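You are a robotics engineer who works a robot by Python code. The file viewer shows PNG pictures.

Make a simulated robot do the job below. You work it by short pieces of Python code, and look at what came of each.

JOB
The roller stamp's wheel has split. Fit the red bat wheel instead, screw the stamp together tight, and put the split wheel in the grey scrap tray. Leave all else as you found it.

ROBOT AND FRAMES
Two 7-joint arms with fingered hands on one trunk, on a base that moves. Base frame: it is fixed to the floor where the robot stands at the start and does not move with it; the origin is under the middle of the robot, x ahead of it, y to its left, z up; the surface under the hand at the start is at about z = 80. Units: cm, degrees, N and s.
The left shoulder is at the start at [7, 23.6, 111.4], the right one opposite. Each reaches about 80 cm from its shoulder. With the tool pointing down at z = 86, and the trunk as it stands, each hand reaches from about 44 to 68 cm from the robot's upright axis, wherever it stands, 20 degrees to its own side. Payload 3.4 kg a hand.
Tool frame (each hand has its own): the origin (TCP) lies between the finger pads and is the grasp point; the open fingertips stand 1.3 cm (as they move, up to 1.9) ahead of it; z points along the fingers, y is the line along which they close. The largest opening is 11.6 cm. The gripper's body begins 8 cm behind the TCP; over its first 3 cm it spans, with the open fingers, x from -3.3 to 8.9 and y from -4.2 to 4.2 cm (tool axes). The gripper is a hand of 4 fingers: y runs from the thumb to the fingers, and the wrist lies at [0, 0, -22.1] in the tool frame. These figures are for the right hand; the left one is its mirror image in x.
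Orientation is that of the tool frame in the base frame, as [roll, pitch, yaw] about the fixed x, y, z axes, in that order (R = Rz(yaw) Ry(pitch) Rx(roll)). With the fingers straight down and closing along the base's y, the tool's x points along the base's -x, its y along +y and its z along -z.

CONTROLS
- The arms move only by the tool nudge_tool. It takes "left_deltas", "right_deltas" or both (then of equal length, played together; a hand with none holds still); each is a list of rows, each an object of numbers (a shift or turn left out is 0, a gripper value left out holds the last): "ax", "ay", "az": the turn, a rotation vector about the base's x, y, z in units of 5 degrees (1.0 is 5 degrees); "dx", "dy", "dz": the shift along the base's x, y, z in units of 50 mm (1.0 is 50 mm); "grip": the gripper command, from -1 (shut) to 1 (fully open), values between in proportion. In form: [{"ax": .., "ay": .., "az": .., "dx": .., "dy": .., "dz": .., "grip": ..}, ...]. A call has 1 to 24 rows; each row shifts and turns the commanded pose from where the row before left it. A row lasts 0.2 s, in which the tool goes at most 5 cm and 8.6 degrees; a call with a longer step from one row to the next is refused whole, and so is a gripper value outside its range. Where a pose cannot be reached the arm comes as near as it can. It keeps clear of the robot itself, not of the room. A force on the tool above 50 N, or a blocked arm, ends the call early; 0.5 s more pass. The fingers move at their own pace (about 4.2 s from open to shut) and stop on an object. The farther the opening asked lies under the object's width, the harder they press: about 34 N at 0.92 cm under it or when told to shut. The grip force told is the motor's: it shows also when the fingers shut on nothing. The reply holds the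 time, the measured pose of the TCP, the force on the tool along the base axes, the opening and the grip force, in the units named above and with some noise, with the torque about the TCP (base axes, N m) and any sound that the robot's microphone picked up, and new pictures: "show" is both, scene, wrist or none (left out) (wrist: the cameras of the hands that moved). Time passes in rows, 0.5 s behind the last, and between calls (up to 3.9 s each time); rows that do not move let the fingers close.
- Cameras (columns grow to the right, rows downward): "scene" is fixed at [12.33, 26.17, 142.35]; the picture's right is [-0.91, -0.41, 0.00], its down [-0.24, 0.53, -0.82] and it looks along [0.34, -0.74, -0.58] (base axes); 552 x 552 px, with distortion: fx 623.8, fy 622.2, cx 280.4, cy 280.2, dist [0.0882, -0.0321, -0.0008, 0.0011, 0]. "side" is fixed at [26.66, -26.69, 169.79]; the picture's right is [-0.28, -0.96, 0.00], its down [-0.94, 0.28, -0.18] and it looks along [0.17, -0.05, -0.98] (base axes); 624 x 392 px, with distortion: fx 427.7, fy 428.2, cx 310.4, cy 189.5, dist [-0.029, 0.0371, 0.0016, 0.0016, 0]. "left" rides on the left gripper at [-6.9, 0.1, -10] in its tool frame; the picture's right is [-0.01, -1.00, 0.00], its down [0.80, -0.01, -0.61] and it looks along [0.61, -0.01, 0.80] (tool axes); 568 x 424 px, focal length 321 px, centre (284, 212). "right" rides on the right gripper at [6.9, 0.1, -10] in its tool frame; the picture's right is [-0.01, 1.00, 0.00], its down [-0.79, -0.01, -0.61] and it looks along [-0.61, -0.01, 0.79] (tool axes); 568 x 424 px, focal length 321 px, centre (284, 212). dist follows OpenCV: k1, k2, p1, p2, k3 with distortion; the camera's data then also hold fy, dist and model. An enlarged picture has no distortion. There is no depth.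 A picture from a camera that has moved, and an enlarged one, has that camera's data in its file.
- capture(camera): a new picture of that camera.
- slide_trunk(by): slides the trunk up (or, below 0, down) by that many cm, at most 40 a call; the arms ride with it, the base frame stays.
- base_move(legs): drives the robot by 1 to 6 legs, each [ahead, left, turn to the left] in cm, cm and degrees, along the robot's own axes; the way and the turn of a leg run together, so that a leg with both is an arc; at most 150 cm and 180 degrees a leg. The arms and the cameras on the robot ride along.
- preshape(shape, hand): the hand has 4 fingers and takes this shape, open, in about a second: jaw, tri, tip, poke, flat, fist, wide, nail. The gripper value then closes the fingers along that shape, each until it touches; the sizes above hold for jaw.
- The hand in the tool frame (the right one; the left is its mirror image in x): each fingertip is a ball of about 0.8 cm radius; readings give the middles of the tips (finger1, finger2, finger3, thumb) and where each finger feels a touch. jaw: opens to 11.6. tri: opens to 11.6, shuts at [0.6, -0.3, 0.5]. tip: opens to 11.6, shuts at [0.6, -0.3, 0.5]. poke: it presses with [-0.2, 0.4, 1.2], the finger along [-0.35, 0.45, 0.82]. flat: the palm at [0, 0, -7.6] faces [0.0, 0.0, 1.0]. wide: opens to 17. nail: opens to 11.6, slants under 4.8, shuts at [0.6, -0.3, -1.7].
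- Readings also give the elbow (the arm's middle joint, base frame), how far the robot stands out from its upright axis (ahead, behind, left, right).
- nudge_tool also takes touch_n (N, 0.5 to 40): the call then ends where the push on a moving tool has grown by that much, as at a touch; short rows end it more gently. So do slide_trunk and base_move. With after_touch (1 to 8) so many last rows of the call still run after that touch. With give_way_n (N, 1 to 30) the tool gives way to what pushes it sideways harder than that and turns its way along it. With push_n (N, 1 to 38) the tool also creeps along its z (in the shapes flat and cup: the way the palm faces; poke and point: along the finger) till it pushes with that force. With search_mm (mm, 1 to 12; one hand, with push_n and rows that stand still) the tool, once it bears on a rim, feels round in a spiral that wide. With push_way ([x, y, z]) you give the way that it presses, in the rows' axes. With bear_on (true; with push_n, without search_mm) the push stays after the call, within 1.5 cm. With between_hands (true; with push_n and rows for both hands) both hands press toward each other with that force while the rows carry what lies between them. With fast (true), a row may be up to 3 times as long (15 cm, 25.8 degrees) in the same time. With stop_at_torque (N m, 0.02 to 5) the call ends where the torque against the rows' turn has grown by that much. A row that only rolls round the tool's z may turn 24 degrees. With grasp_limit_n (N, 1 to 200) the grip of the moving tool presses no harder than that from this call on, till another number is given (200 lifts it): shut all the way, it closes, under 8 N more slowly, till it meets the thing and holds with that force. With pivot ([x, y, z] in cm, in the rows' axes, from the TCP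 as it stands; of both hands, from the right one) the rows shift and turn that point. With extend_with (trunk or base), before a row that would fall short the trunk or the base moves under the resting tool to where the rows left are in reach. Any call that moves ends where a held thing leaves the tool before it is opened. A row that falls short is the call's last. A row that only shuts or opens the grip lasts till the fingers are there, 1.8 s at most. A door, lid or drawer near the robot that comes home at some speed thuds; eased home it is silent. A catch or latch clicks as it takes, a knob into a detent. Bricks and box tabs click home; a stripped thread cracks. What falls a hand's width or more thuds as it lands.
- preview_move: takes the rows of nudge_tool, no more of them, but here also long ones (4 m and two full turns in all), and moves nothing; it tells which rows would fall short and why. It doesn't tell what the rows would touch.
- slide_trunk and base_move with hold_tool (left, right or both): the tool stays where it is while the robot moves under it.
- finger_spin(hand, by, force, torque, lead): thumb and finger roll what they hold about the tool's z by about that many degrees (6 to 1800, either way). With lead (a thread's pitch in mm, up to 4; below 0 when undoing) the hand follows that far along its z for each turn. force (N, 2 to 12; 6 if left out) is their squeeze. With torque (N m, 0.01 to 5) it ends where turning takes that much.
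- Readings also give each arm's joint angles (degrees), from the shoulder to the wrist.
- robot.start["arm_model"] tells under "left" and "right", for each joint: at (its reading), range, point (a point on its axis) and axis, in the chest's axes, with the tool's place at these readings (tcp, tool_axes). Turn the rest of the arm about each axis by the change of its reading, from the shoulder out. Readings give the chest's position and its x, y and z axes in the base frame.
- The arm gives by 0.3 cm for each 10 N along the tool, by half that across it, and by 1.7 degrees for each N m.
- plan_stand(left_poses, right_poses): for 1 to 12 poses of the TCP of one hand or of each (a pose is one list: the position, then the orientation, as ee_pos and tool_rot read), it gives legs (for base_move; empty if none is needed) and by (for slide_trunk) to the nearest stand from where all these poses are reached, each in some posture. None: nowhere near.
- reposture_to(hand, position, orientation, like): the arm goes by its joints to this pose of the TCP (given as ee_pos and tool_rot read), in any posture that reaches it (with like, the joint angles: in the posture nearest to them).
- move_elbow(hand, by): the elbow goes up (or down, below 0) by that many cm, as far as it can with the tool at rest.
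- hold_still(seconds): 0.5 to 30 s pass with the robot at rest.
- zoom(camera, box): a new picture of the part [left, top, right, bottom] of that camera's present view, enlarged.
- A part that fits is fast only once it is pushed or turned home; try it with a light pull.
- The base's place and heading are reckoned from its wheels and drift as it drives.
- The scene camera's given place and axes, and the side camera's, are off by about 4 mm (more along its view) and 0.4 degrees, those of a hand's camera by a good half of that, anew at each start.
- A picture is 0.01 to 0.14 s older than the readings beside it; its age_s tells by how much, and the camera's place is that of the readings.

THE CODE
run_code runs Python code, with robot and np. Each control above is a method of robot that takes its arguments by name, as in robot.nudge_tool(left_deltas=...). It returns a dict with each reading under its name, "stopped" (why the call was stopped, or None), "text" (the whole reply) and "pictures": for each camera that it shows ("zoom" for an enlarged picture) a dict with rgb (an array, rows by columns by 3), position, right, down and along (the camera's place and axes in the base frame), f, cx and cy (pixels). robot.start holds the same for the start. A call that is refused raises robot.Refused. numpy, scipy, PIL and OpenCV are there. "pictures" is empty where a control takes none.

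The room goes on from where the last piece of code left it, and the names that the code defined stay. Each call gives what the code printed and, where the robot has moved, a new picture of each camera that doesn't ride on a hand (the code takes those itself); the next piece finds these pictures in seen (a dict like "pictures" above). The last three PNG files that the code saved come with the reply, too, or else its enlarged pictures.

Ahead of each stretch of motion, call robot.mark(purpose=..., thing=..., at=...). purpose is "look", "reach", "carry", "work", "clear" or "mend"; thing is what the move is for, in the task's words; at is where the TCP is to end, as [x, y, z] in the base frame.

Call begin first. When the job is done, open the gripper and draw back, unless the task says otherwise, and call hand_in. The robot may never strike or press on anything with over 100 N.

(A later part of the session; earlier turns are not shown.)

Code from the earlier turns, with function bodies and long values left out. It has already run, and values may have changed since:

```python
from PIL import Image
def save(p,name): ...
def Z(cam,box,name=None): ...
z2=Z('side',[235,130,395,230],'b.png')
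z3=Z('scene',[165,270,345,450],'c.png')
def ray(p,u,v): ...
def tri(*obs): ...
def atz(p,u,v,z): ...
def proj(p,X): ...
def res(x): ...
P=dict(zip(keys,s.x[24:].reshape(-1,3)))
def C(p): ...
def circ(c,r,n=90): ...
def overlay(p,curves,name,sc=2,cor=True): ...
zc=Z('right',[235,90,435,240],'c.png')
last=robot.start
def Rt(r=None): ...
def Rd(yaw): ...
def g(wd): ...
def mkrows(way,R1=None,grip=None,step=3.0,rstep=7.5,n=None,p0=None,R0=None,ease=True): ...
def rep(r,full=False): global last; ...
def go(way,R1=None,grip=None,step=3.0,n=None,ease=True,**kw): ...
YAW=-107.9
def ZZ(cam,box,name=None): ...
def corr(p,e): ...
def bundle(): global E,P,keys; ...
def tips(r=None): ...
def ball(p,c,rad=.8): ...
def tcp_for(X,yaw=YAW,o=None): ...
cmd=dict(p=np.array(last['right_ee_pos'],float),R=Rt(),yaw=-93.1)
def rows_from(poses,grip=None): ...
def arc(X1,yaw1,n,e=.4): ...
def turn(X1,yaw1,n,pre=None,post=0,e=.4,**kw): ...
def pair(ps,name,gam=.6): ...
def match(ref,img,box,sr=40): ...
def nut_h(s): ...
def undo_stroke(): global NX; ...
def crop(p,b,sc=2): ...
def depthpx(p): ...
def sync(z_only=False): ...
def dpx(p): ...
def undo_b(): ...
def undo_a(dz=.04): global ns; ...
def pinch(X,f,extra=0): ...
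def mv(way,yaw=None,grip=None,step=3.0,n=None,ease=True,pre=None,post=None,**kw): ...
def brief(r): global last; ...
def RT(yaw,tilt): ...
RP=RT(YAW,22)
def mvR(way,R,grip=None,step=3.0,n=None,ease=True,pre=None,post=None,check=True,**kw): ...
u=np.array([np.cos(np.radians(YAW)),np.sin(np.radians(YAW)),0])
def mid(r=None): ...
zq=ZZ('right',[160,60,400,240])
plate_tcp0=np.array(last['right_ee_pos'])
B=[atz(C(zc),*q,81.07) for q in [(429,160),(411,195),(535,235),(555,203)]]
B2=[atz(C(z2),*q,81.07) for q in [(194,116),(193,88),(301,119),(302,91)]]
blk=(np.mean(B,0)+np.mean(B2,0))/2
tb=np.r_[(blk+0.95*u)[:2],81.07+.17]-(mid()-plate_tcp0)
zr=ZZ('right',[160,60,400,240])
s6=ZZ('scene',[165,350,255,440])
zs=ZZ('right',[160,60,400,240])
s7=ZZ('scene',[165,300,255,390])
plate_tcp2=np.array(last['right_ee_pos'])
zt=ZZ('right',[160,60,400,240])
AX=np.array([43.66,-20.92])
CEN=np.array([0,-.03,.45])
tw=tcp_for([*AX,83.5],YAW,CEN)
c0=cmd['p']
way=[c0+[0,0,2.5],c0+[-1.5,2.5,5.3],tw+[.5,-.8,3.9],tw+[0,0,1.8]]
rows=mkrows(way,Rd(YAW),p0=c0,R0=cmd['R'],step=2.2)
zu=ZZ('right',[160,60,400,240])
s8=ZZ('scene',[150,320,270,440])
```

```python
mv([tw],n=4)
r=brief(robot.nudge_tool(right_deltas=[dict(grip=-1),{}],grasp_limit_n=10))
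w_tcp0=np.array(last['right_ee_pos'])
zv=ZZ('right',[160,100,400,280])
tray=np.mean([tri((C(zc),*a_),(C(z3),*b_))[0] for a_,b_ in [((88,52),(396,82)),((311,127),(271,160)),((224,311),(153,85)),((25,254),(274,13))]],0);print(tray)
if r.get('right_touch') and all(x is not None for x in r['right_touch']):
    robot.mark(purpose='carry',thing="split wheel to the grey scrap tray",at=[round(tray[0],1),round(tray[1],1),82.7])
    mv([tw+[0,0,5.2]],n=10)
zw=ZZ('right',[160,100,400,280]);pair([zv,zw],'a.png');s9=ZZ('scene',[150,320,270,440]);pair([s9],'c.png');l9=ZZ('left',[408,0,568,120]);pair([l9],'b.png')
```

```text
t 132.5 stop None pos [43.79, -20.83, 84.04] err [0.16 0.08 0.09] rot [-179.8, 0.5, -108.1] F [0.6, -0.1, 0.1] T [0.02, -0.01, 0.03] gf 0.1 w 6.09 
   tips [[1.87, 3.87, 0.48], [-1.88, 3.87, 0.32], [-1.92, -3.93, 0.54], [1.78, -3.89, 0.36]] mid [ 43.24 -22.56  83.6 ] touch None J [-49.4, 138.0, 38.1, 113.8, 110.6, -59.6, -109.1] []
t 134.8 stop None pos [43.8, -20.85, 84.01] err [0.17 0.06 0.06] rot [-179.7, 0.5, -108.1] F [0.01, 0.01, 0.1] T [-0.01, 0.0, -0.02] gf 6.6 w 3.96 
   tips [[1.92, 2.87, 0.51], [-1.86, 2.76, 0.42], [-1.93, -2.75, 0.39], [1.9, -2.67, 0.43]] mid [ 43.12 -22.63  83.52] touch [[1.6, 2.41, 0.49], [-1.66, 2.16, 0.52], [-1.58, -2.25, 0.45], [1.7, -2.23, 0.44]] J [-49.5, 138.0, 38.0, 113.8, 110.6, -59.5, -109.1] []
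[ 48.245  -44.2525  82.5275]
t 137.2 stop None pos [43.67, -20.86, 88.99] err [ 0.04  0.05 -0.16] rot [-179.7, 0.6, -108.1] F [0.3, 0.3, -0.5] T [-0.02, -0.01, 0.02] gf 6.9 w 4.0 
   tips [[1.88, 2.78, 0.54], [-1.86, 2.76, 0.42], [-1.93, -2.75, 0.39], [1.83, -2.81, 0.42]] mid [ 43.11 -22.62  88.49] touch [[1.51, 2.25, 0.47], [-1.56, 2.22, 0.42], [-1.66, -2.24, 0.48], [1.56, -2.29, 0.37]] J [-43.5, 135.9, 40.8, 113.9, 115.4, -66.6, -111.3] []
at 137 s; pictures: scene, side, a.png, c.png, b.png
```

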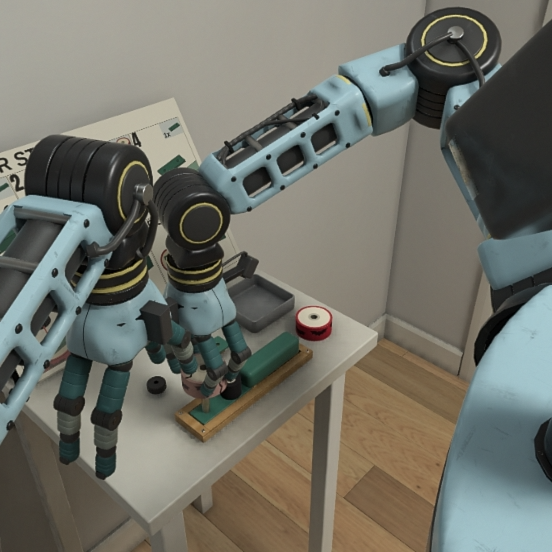

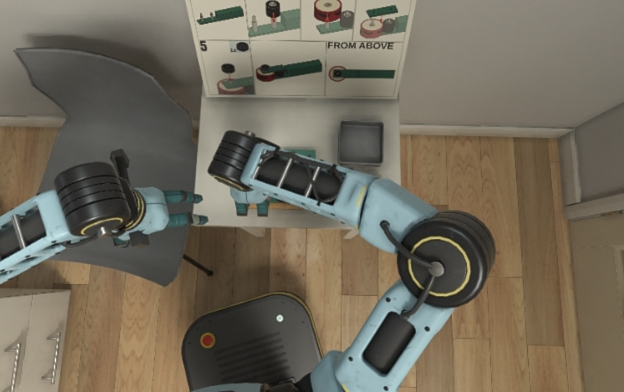

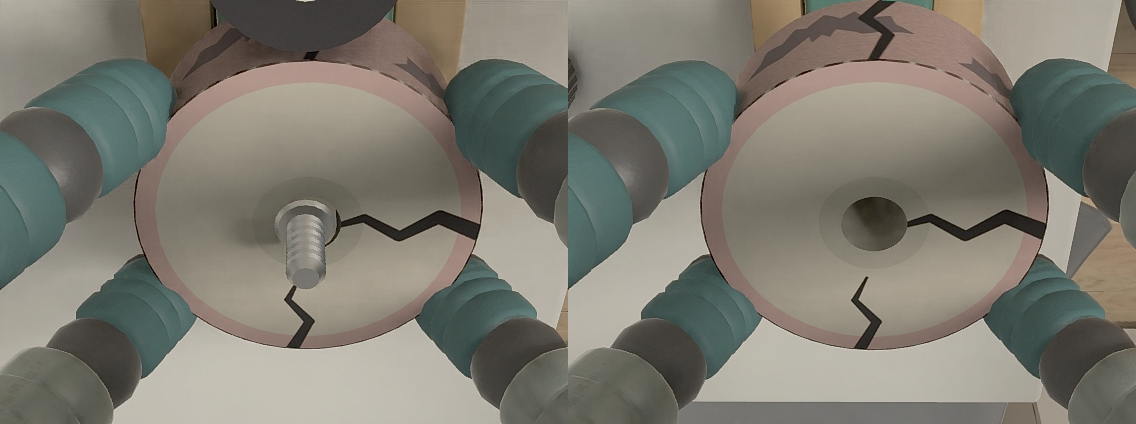

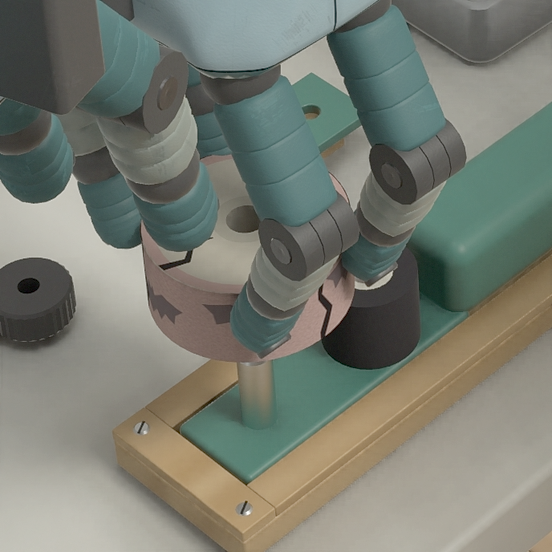

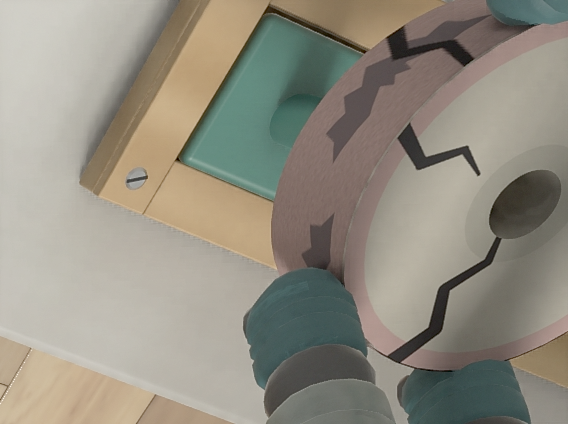

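```python
w_tcp1=np.array(last['right_ee_pos'])
tt=np.array([tray[0],tray[1],82.75]);c0=cmd['p']
mvR([c0+(tt-c0)*[.5,.5,0],tt+[-.3,1.6,5.2],tt+[0,0,3.0],tt+[0,0,1.2]],Rd(YAW),step=2.6)
zx=ZZ('right',[120,60,440,300])
mvR([cmd['p']+[0,0,-1.8]],Rd(YAW),n=8,ease=False,touch_n=3)
zy=ZZ('right',[120,60,440,300]);pair([zx,zy],'a.png');pair([ZZ('scene',[205,250,345,390])],'b.png')
```

```text
t 140.4 stop None pos [48.42, -44.14, 83.83] err [ 0.18  0.11 -0.12] rot [-179.8, 0.4, -108.0] F [0.4, -0.9, -1.2] T [0.01, 0.01, -0.04] gf 7.5 w 3.96 
   tips [[1.94, 2.91, 0.56], [-1.86, 2.76, 0.42], [-1.91, -2.73, 0.55], [1.91, -2.79, 0.49]] mid [ 47.77 -45.95  83.29] touch [[1.59, 2.29, 0.51], [-1.58, 2.23, 0.51], [-1.57, -2.22, 0.49], [1.6, -2.36, 0.46]] J [-48.9, 117.2, 30.7, 87.2, 109.8, -69.9, -150.3] []
t 142.3 stop stopped in row 7 (right hand): the force on the tool changed by as much as was asked; the commanded pose now lies on the row's line, as far along as the tool got pos [48.27, -44.11, 82.82] err [0.03 0.14 0.67] rot [-179.7, 0.4, -108.0] F [-0.8, 0.9, 0.6] T [-0.03, 0.0, 0.0] gf 8.1 w 3.96 
   tips [[1.98, 2.8, 0.58], [-1.87, 2.72, 0.41], [-1.85, -2.79, 0.44], [1.91, -2.79, 0.49]] mid [ 47.67 -45.96  82.27] touch [[1.57, 2.28, 0.48], [-1.57, 2.19, 0.5], [-1.6, -2.16, 0.36], [1.59, -2.33, 0.51]] J [-50.3, 117.3, 30.6, 87.0, 109.6, -68.5, -150.4] ["stopped in row 7 (right hand): the force on the tool changed by as much as was asked; the commanded pose now lies on the row's line, as far along as the tool got"]
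at 142 s; pictures: scene, side, a.png, b.png
```

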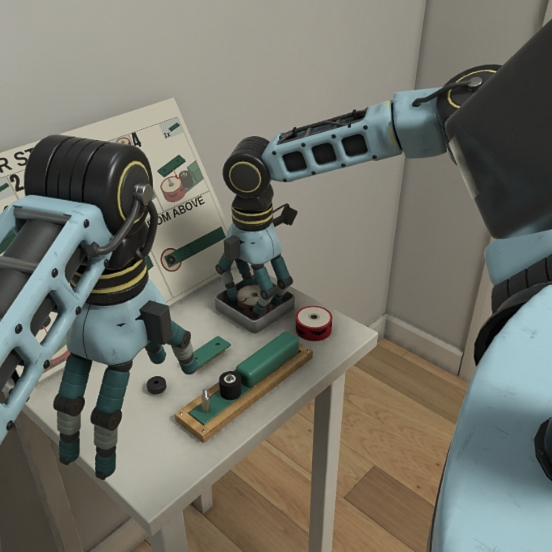

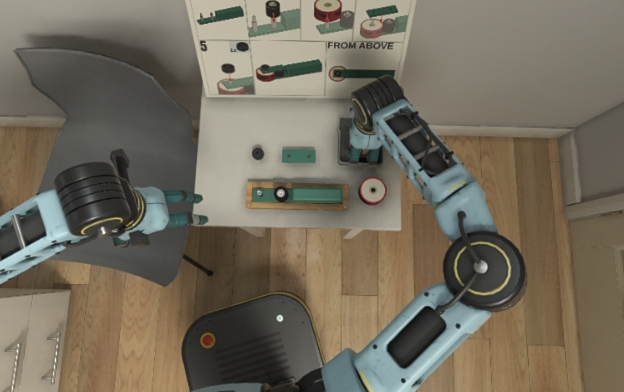

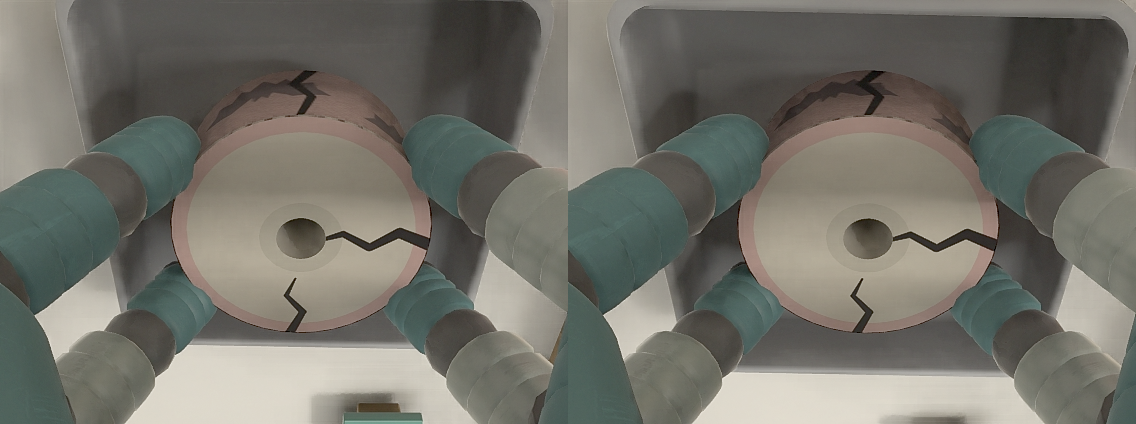

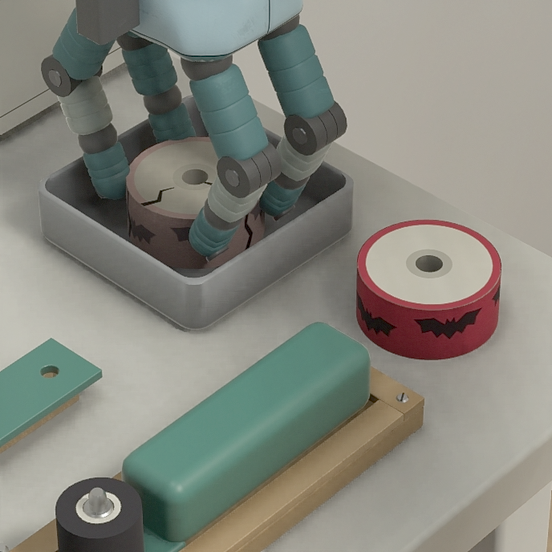

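```python
robot.mark(purpose='clear',thing="split wheel",at=(cmd['p']+[0,0,3]).round(1).tolist())
brief(robot.nudge_tool(right_deltas=[dict(grip=g(5.1))]))
tr=tcp_for([37.75,-43.40,81.9],YAW,CEN)
robot.mark(purpose='reach',thing="the red bat wheel",at=tr.round(1).tolist())
c0=cmd['p'];way=[c0+[0,0,2.2],c0+[-2.5,.2,3.8],tr+[2,-.1,4.0],tr+[0,0,1.8]]
rows=mkrows(way,Rd(YAW),p0=c0,R0=cmd['R'],step=2.0);rows[2]['grip']=g(5.9)
pv=robot.preview_move(right_deltas=rows)['text'];print(pv);assert pv.startswith('every')
cmd.update(p=way[-1]);brief(robot.nudge_tool(right_deltas=rows))
zz=ZZ('right',[160,60,400,240]);pair([zu,zz],'a.png');pair([ZZ('scene',[205,250,345,390])],'b.png')
```

```text
t 143.4 stop None pos [48.25, -44.11, 82.8] err [-0.02  0.   -0.02] rot [-179.7, 0.4, -108.1] F [0.1, 0.01, 0.45] T [0.02, 0.03, -0.01] gf 0.2 w 5.0 
   tips [[1.94, 3.29, 0.44], [-1.9, 3.23, 0.5], [-1.95, -3.26, 0.52], [1.9, -3.35, 0.45]] mid [ 47.69 -45.94  82.34] touch None J [-50.3, 117.3, 30.6, 87.0, 109.6, -68.4, -150.4] []
every row is in reach
right fingertips at the last pose, as now bent (base frame): [[34.0, -44.3, 83.7], [35.2, -40.6, 83.7], [41.5, -42.7, 83.8], [40.3, -46.3, 83.7]]
t 145.7 stop None pos [37.9, -43.44, 84.29] err [ 0.18 -0.05  0.14] rot [-179.7, 0.4, -108.0] F [-0.3, -0.3, -1.1] T [-0.01, -0.02, 0.02] gf 0.0 w 5.81 
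   tips [[1.88, 3.75, 0.51], [-1.88, 3.74, 0.52], [-1.95, -3.71, 0.52], [1.97, -3.73, 0.48]] mid [ 37.3  -45.27  83.78] touch None J [-23.8, 79.7, 26.3, 114.3, 82.3, -95.2, -142.4] []
at 146 s; pictures: scene, side, a.png, b.png
```

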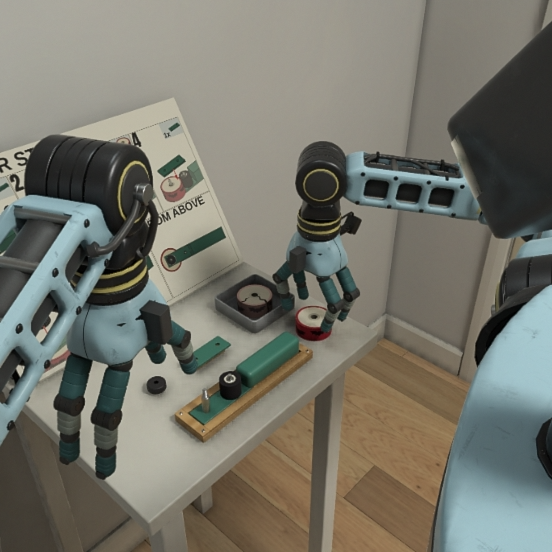

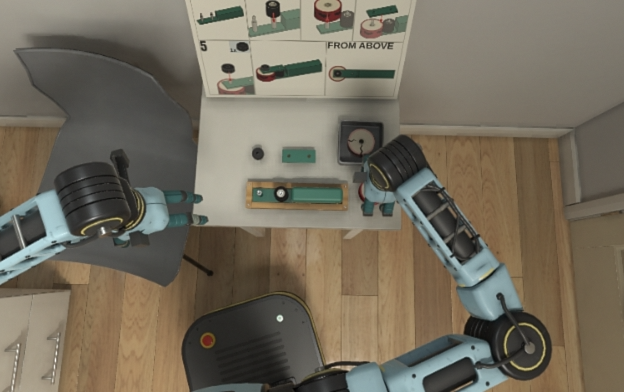

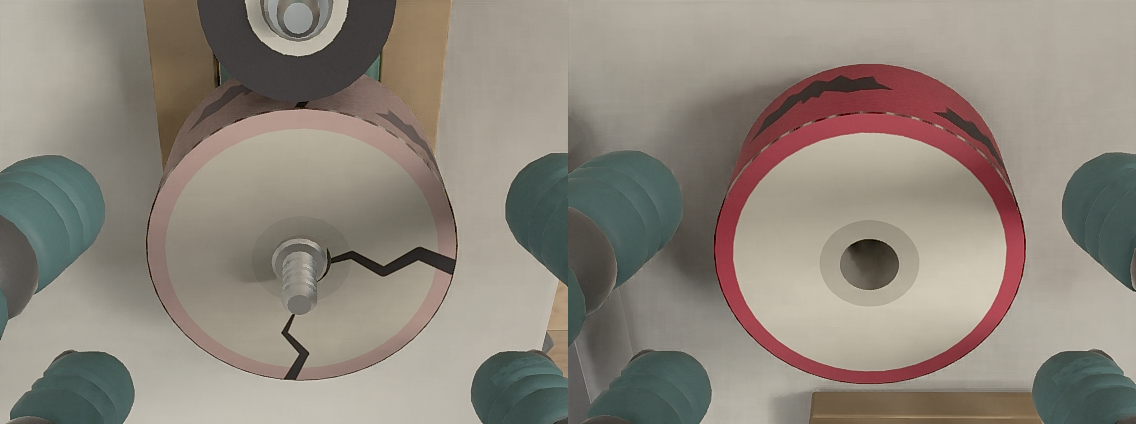

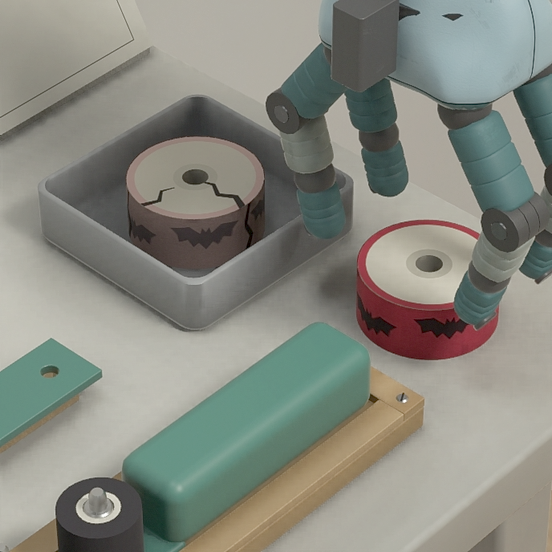

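```python
mv([tr+[0,0,-.05]],n=4)
r=brief(robot.nudge_tool(right_deltas=[dict(grip=-1),{}],grasp_limit_n=12))
z_a=ZZ('right',[160,100,400,280]);pair([zw,z_a],'a.png')
la=ZZ('left',[428,0,568,105]);sa=ZZ('scene',[165,350,255,440]);da=ZZ('side',[230,160,334,225])
Image.fromarray(np.hstack([np.pad(la['rgb'],((0,128),(0,0),(0,0))),sa['rgb']])).save('b.png')
dc=ZZ('side',[290,0,394,65]);pair([da,dc],'c.png',.8)
```

```text
t 147.0 stop None pos [37.74, -43.54, 82.28] err [ 0.02 -0.15 -0.02] rot [-179.8, 0.4, -108.1] F [-0.5, 0.4, 0.6] T [0.01, 0.01, 0.0] gf 0.1 w 5.81 
   tips [[1.88, 3.75, 0.51], [-1.88, 3.74, 0.52], [-1.95, -3.71, 0.52], [1.97, -3.73, 0.48]] mid [ 37.14 -45.36  81.77] touch None J [-24.7, 79.6, 23.8, 113.7, 80.9, -92.2, -142.8] []
t 148.5 stop None pos [37.74, -43.53, 82.26] err [ 0.02 -0.14 -0.04] rot [-179.7, 0.4, -108.1] F [0.01, 0.02, -0.08] T [-0.02, -0.03, -0.01] gf 11.8 w 3.87 
   tips [[1.9, 2.74, 0.52], [-1.89, 2.81, 0.38], [-1.88, -2.66, 0.42], [1.92, -2.6, 0.4]] mid [ 37.08 -45.32  81.79] touch [[1.53, 2.22, 0.49], [-1.57, 2.29, 0.4], [-1.55, -2.2, 0.46], [1.63, -2.25, 0.45]] J [-24.7, 79.5, 23.9, 113.7, 80.8, -92.1, -142.8] []
at 149 s; pictures: scene, side, a.png, b.png, c.png
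```

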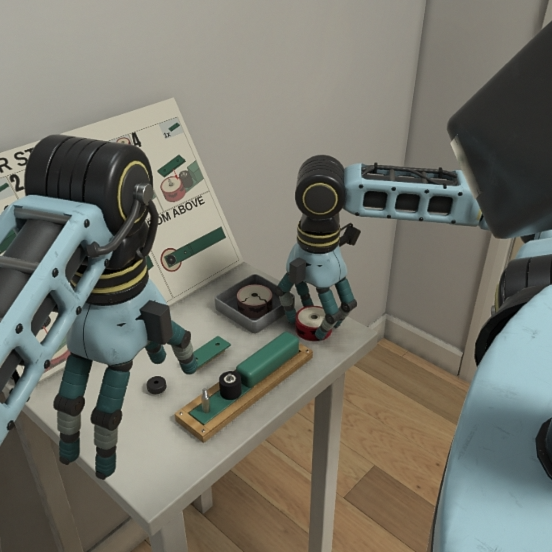

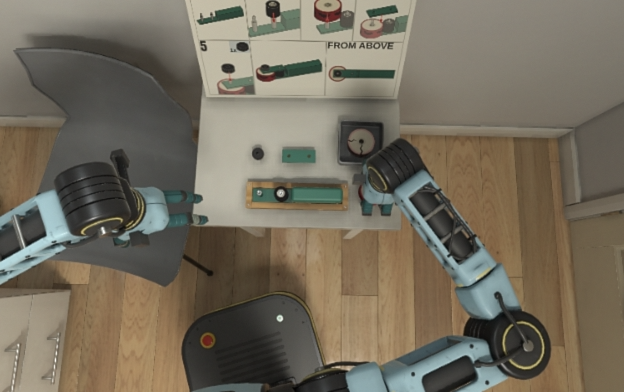

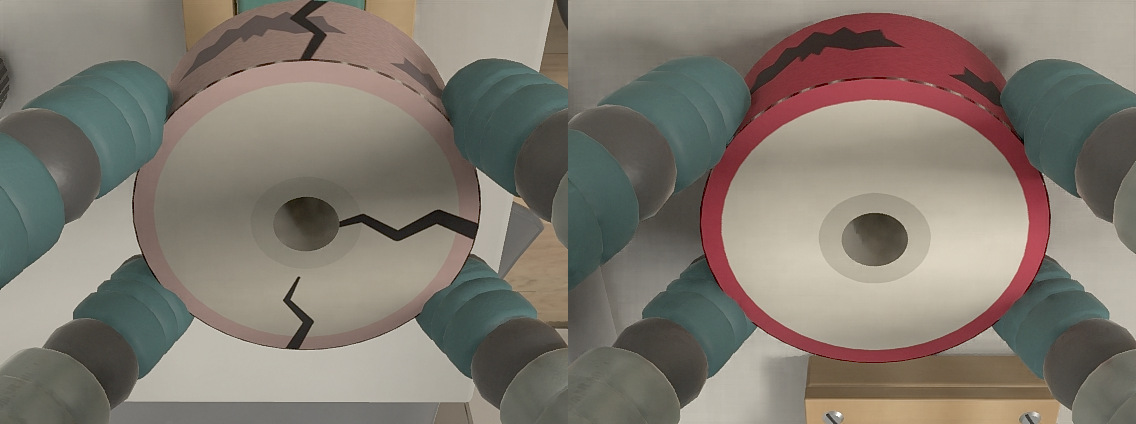

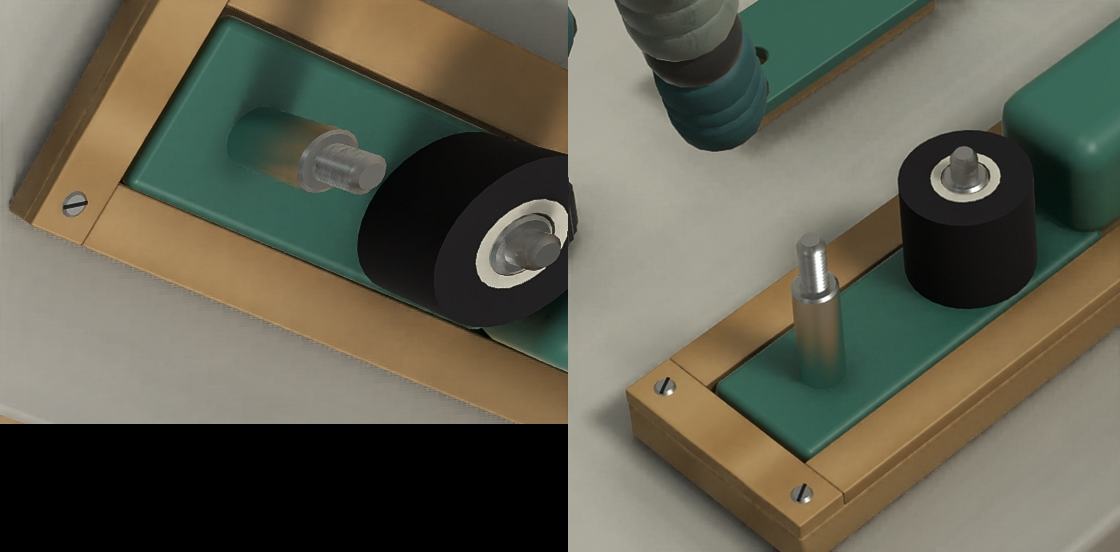

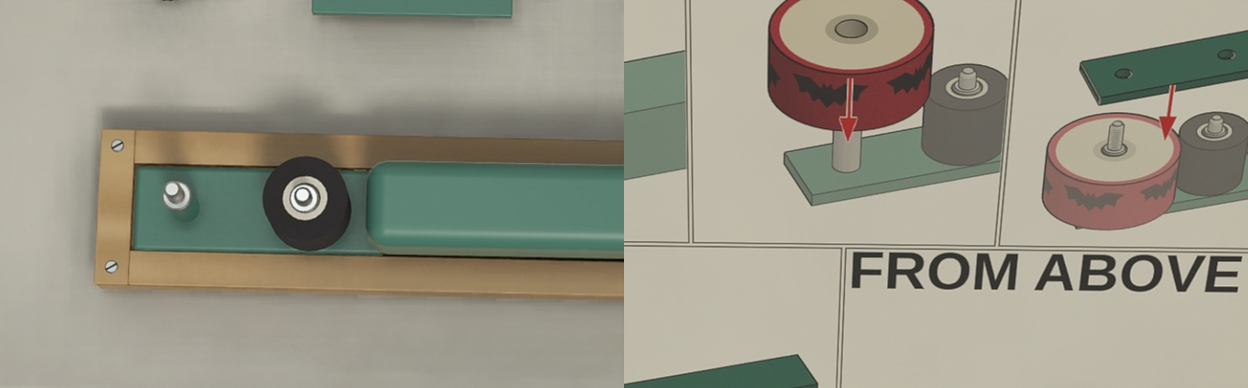

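```python
ta=np.array([43.66,-20.90,88.25])
robot.mark(purpose='carry',thing="red bat wheel onto the stamp's axle",at=[43.7,-20.9,83.8])
c0=cmd['p']
mvR([c0+[0,0,3],c0+[1,4,6.3],ta+[-1.2,-5,.9],ta],Rd(YAW),step=2.6)
lb=ZZ('left',[408,0,568,120]);sb=ZZ('scene',[165,350,255,440]);rb=ZZ('right',[160,100,400,280])
def wheelcur(cx,top): return [circ([*cx,top],2.78),circ([*cx,top],.5,30),circ([*cx,top-2.55],2.78)]
cur=wheelcur(P['stud_b'][:2],last['right_ee_pos'][2]+.33)
overlay(lb,cur,'a.png');overlay(sb,cur,'b.png');overlay(rb,cur,'c.png')
```

```text
t 151.8 stop None pos [43.69, -21.01, 88.37] err [ 0.03 -0.11  0.12] rot [-179.8, 0.4, -108.1] F [0.0, -0.4, 0.1] T [0.01, 0.02, -0.03] gf 12.0 w 3.87 
   tips [[1.9, 2.74, 0.52], [-1.89, 2.81, 0.38], [-1.88, -2.66, 0.42], [1.92, -2.6, 0.4]] mid [ 43.03 -22.8   87.9 ] touch [[1.59, 2.17, 0.51], [-1.59, 2.32, 0.47], [-1.56, -2.23, 0.51], [1.61, -2.17, 0.43]] J [-44.5, 135.7, 40.9, 114.1, 114.3, -66.3, -110.9] []
at 152 s; pictures: scene, side, a.png, b.png, c.png
```

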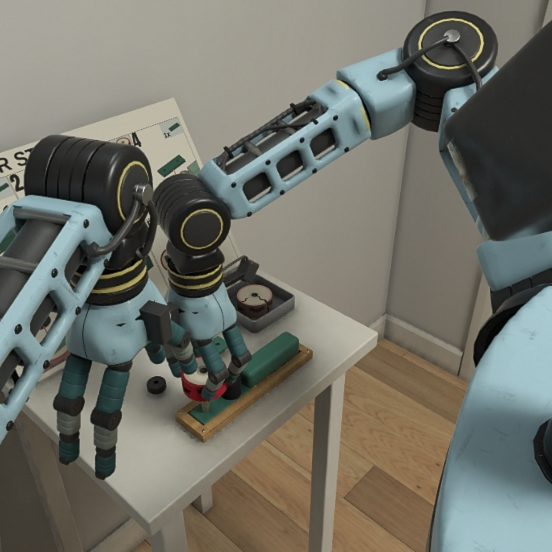

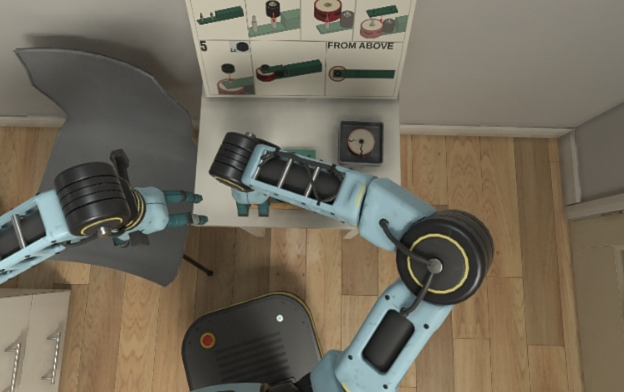

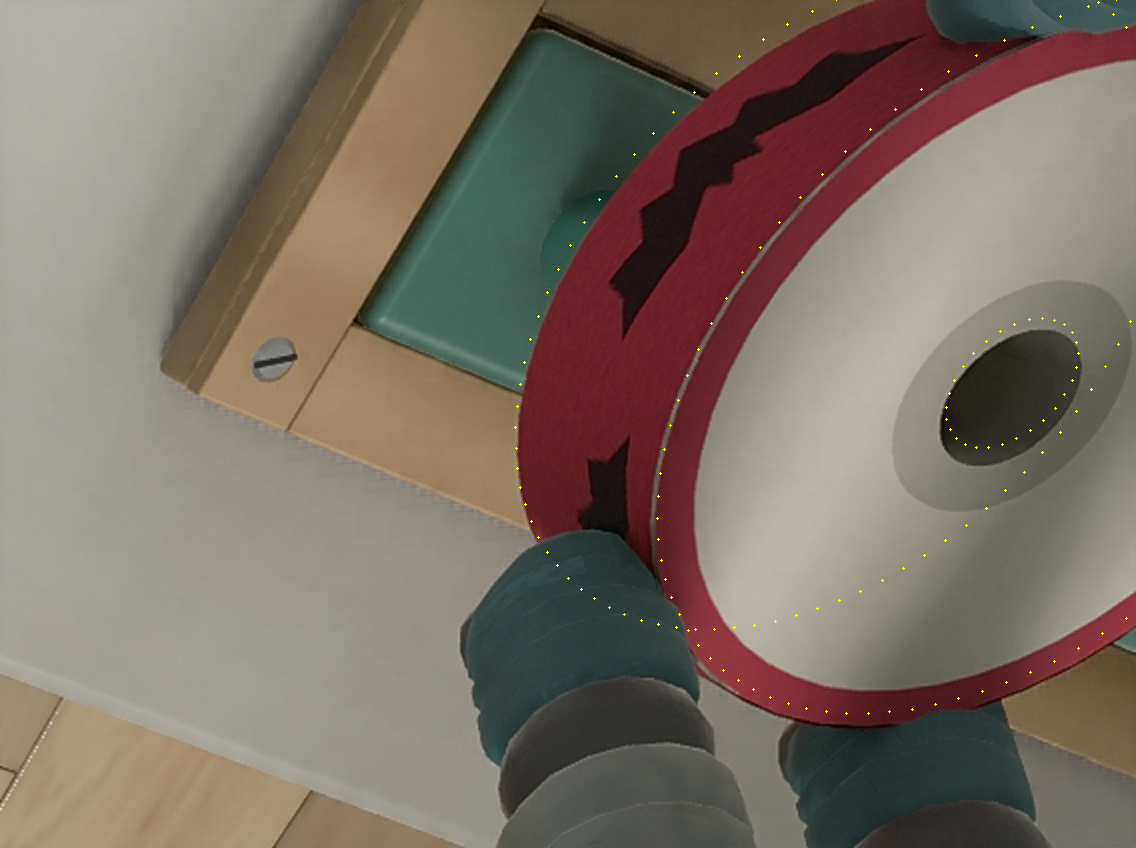

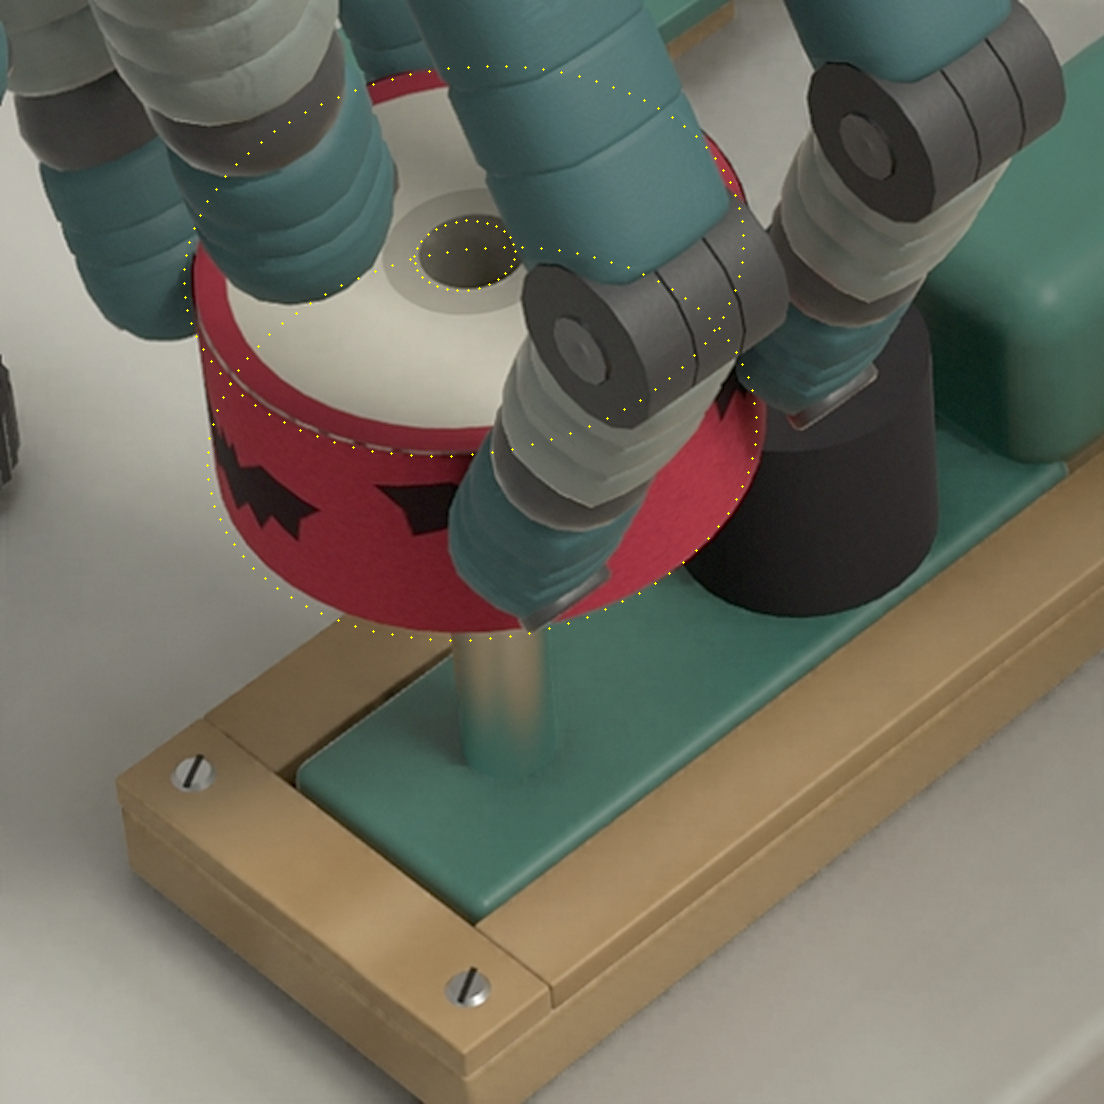

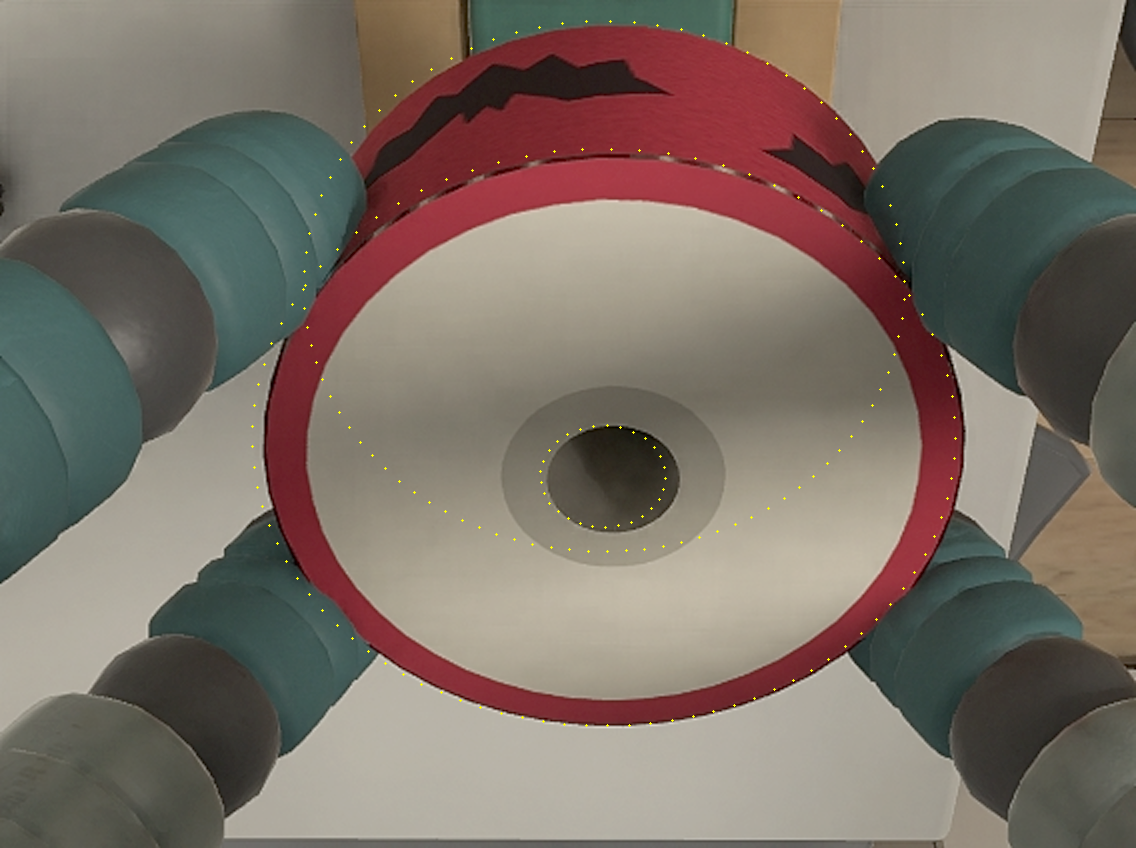

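```python
print(tri((C(lb),505.5,199),(C(sb),235,125.5),(C(rb),306.5,239.5)))
c0=cmd['p']
mvR([c0+[.07,.02,-.5],c0+[.07,.02,-4.9]],Rd(YAW),n=16,ease=False,touch_n=4)
lc=ZZ('left',[408,0,568,120]);sc=ZZ('scene',[165,350,255,440]);rc=ZZ('right',[160,100,400,280])
pair([lc,rc],'a.png');pair([sc],'b.png')
```

```text
(array([ 43.54, -20.93,  88.78]), [0.01, 0.01, 0.01])
t 155.8 stop stopped in row 16 (right hand): the force on the tool changed by as much as was asked; the commanded pose now lies on the row's line, as far along as the tool got pos [43.69, -21.02, 83.8] err [-0.04 -0.14  0.45] rot [-179.7, 0.4, -108.0] F [0.5, -0.2, -0.1] T [0.02, 0.01, -0.03] gf 12.6 w 3.83 
   tips [[1.9, 2.74, 0.52], [-1.89, 2.81, 0.38], [-1.88, -2.66, 0.42], [1.92, -2.6, 0.4]] mid [ 43.04 -22.81  83.33] touch [[1.61, 2.15, 0.54], [-1.69, 2.28, 0.48], [-1.64, -2.23, 0.39], [1.47, -2.17, 0.34]] J [-50.2, 137.4, 38.7, 113.6, 109.8, -60.0, -109.1] ["stopped in row 16 (right hand): the force on the tool changed by as much as was asked; the commanded pose now lies on the row's line, as far along as the tool got"]
at 156 s; pictures: scene, side, a.png, b.png
```

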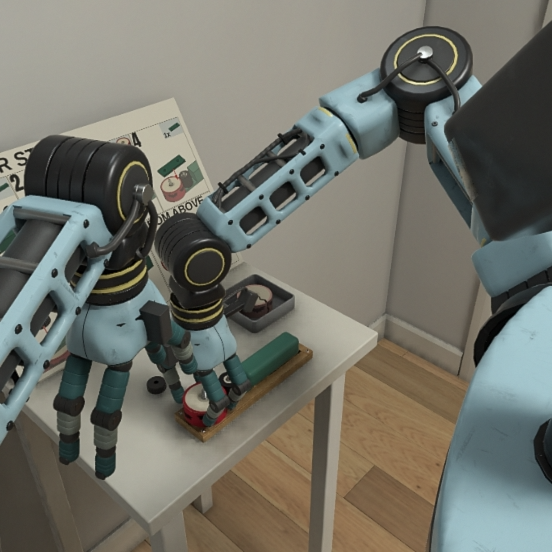

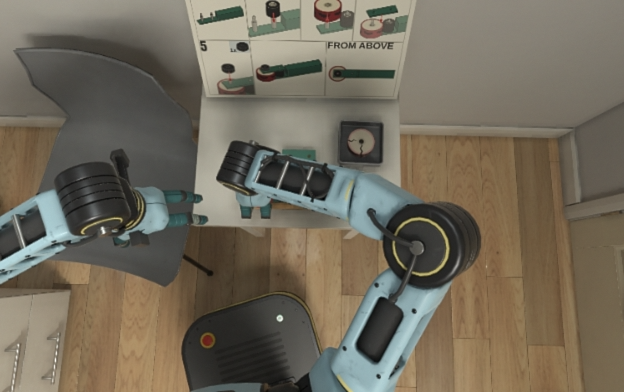

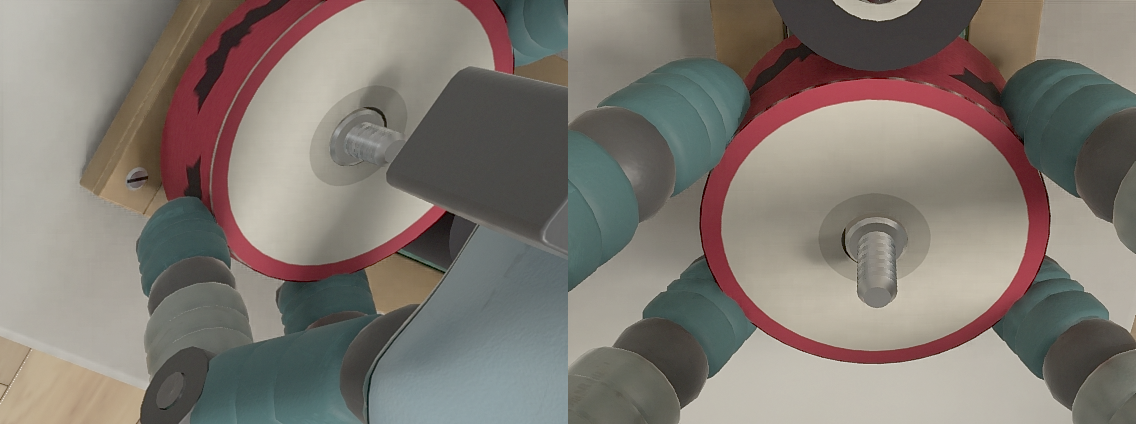

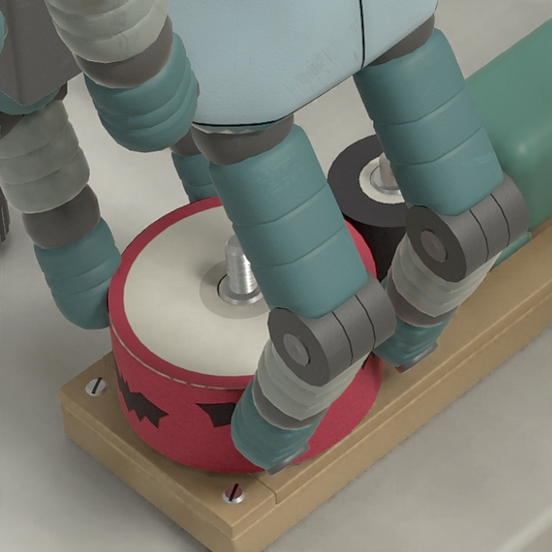

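```python
robot.mark(purpose='clear',thing="red bat wheel",at=(cmd['p']+[0,0,3.5]).round(1).tolist())
brief(robot.nudge_tool(right_deltas=[dict(grip=g(5.6))]))
robot.mark(purpose='reach',thing="the stamp's cover plate",at=plate_tcp2.round(1).tolist())
cmd['p']=cmd['p']+[0,.1,0]
tb2=plate_tcp2+[0,.1,0]
c0=cmd['p'];way=[c0+[0,0,2.8],c0+[1,-1.6,4.7],tb2+[-.6,1,4.8],tb2+[0,0,1.7]]
rows=mkrows(way,RP,p0=c0,R0=cmd['R'],step=2.0);rows[5]['grip']=g(3.9)
pv=robot.preview_move(right_deltas=rows)['text'];print(pv);assert pv.startswith('every')
cmd.update(p=way[-1],R=RP);brief(robot.nudge_tool(right_deltas=rows))
rd=ZZ('right',[160,20,400,200]);
PC=[atz(C(zt),*q,81.41) for q in [(196,68),(424,68),(374,362),(236,362),(308,152),(305,325)]]
overlay(rd,PC,'a.png');ld=ZZ('left',[428,0,568,105]);sd=ZZ('scene',[165,350,255,440]);pair([la,ld],'b.png');pair([sa,sd],'c.png')
```

```text
t 156.8 stop None pos [43.68, -21.02, 83.8] err [-0.01  0.    0.  ] rot [-179.7, 0.4, -108.0] F [0.42, -0.01, 0.15] T [-0.02, 0.0, 0.02] gf 0.0 w 5.62 
   tips [[1.92, 3.61, 0.51], [-1.94, 3.61, 0.37], [-1.91, -3.59, 0.5], [1.92, -3.58, 0.41]] mid [ 43.08 -22.84  83.33] touch None J [-50.2, 137.5, 38.6, 113.7, 109.8, -60.0, -109.1] []
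every row is in reach
right fingertips at the last pose, as now bent (base frame): [[45.7, -30.6, 82.8], [46.8, -27.3, 84.3], [53.7, -29.5, 84.3], [52.6, -32.9, 82.9]]
t 159.6 stop None pos [49.76, -30.27, 84.01] err [ 0.15 -0.06 -0.03] rot [-179.6, 22.2, -107.9] F [0.9, -0.1, 0.0] T [-0.02, 0.02, 0.0] gf 0.1 w 3.99 
   tips [[1.83, 2.91, 0.52], [-1.88, 2.66, 0.5], [-1.83, -2.71, 0.38], [1.89, -2.79, 0.38]] mid [ 49.23 -31.73  82.89] touch None J [-54.9, 115.6, 39.6, 97.5, 121.7, -56.4, -146.3] []
at 160 s; pictures: scene, side, a.png, b.png, c.png
```

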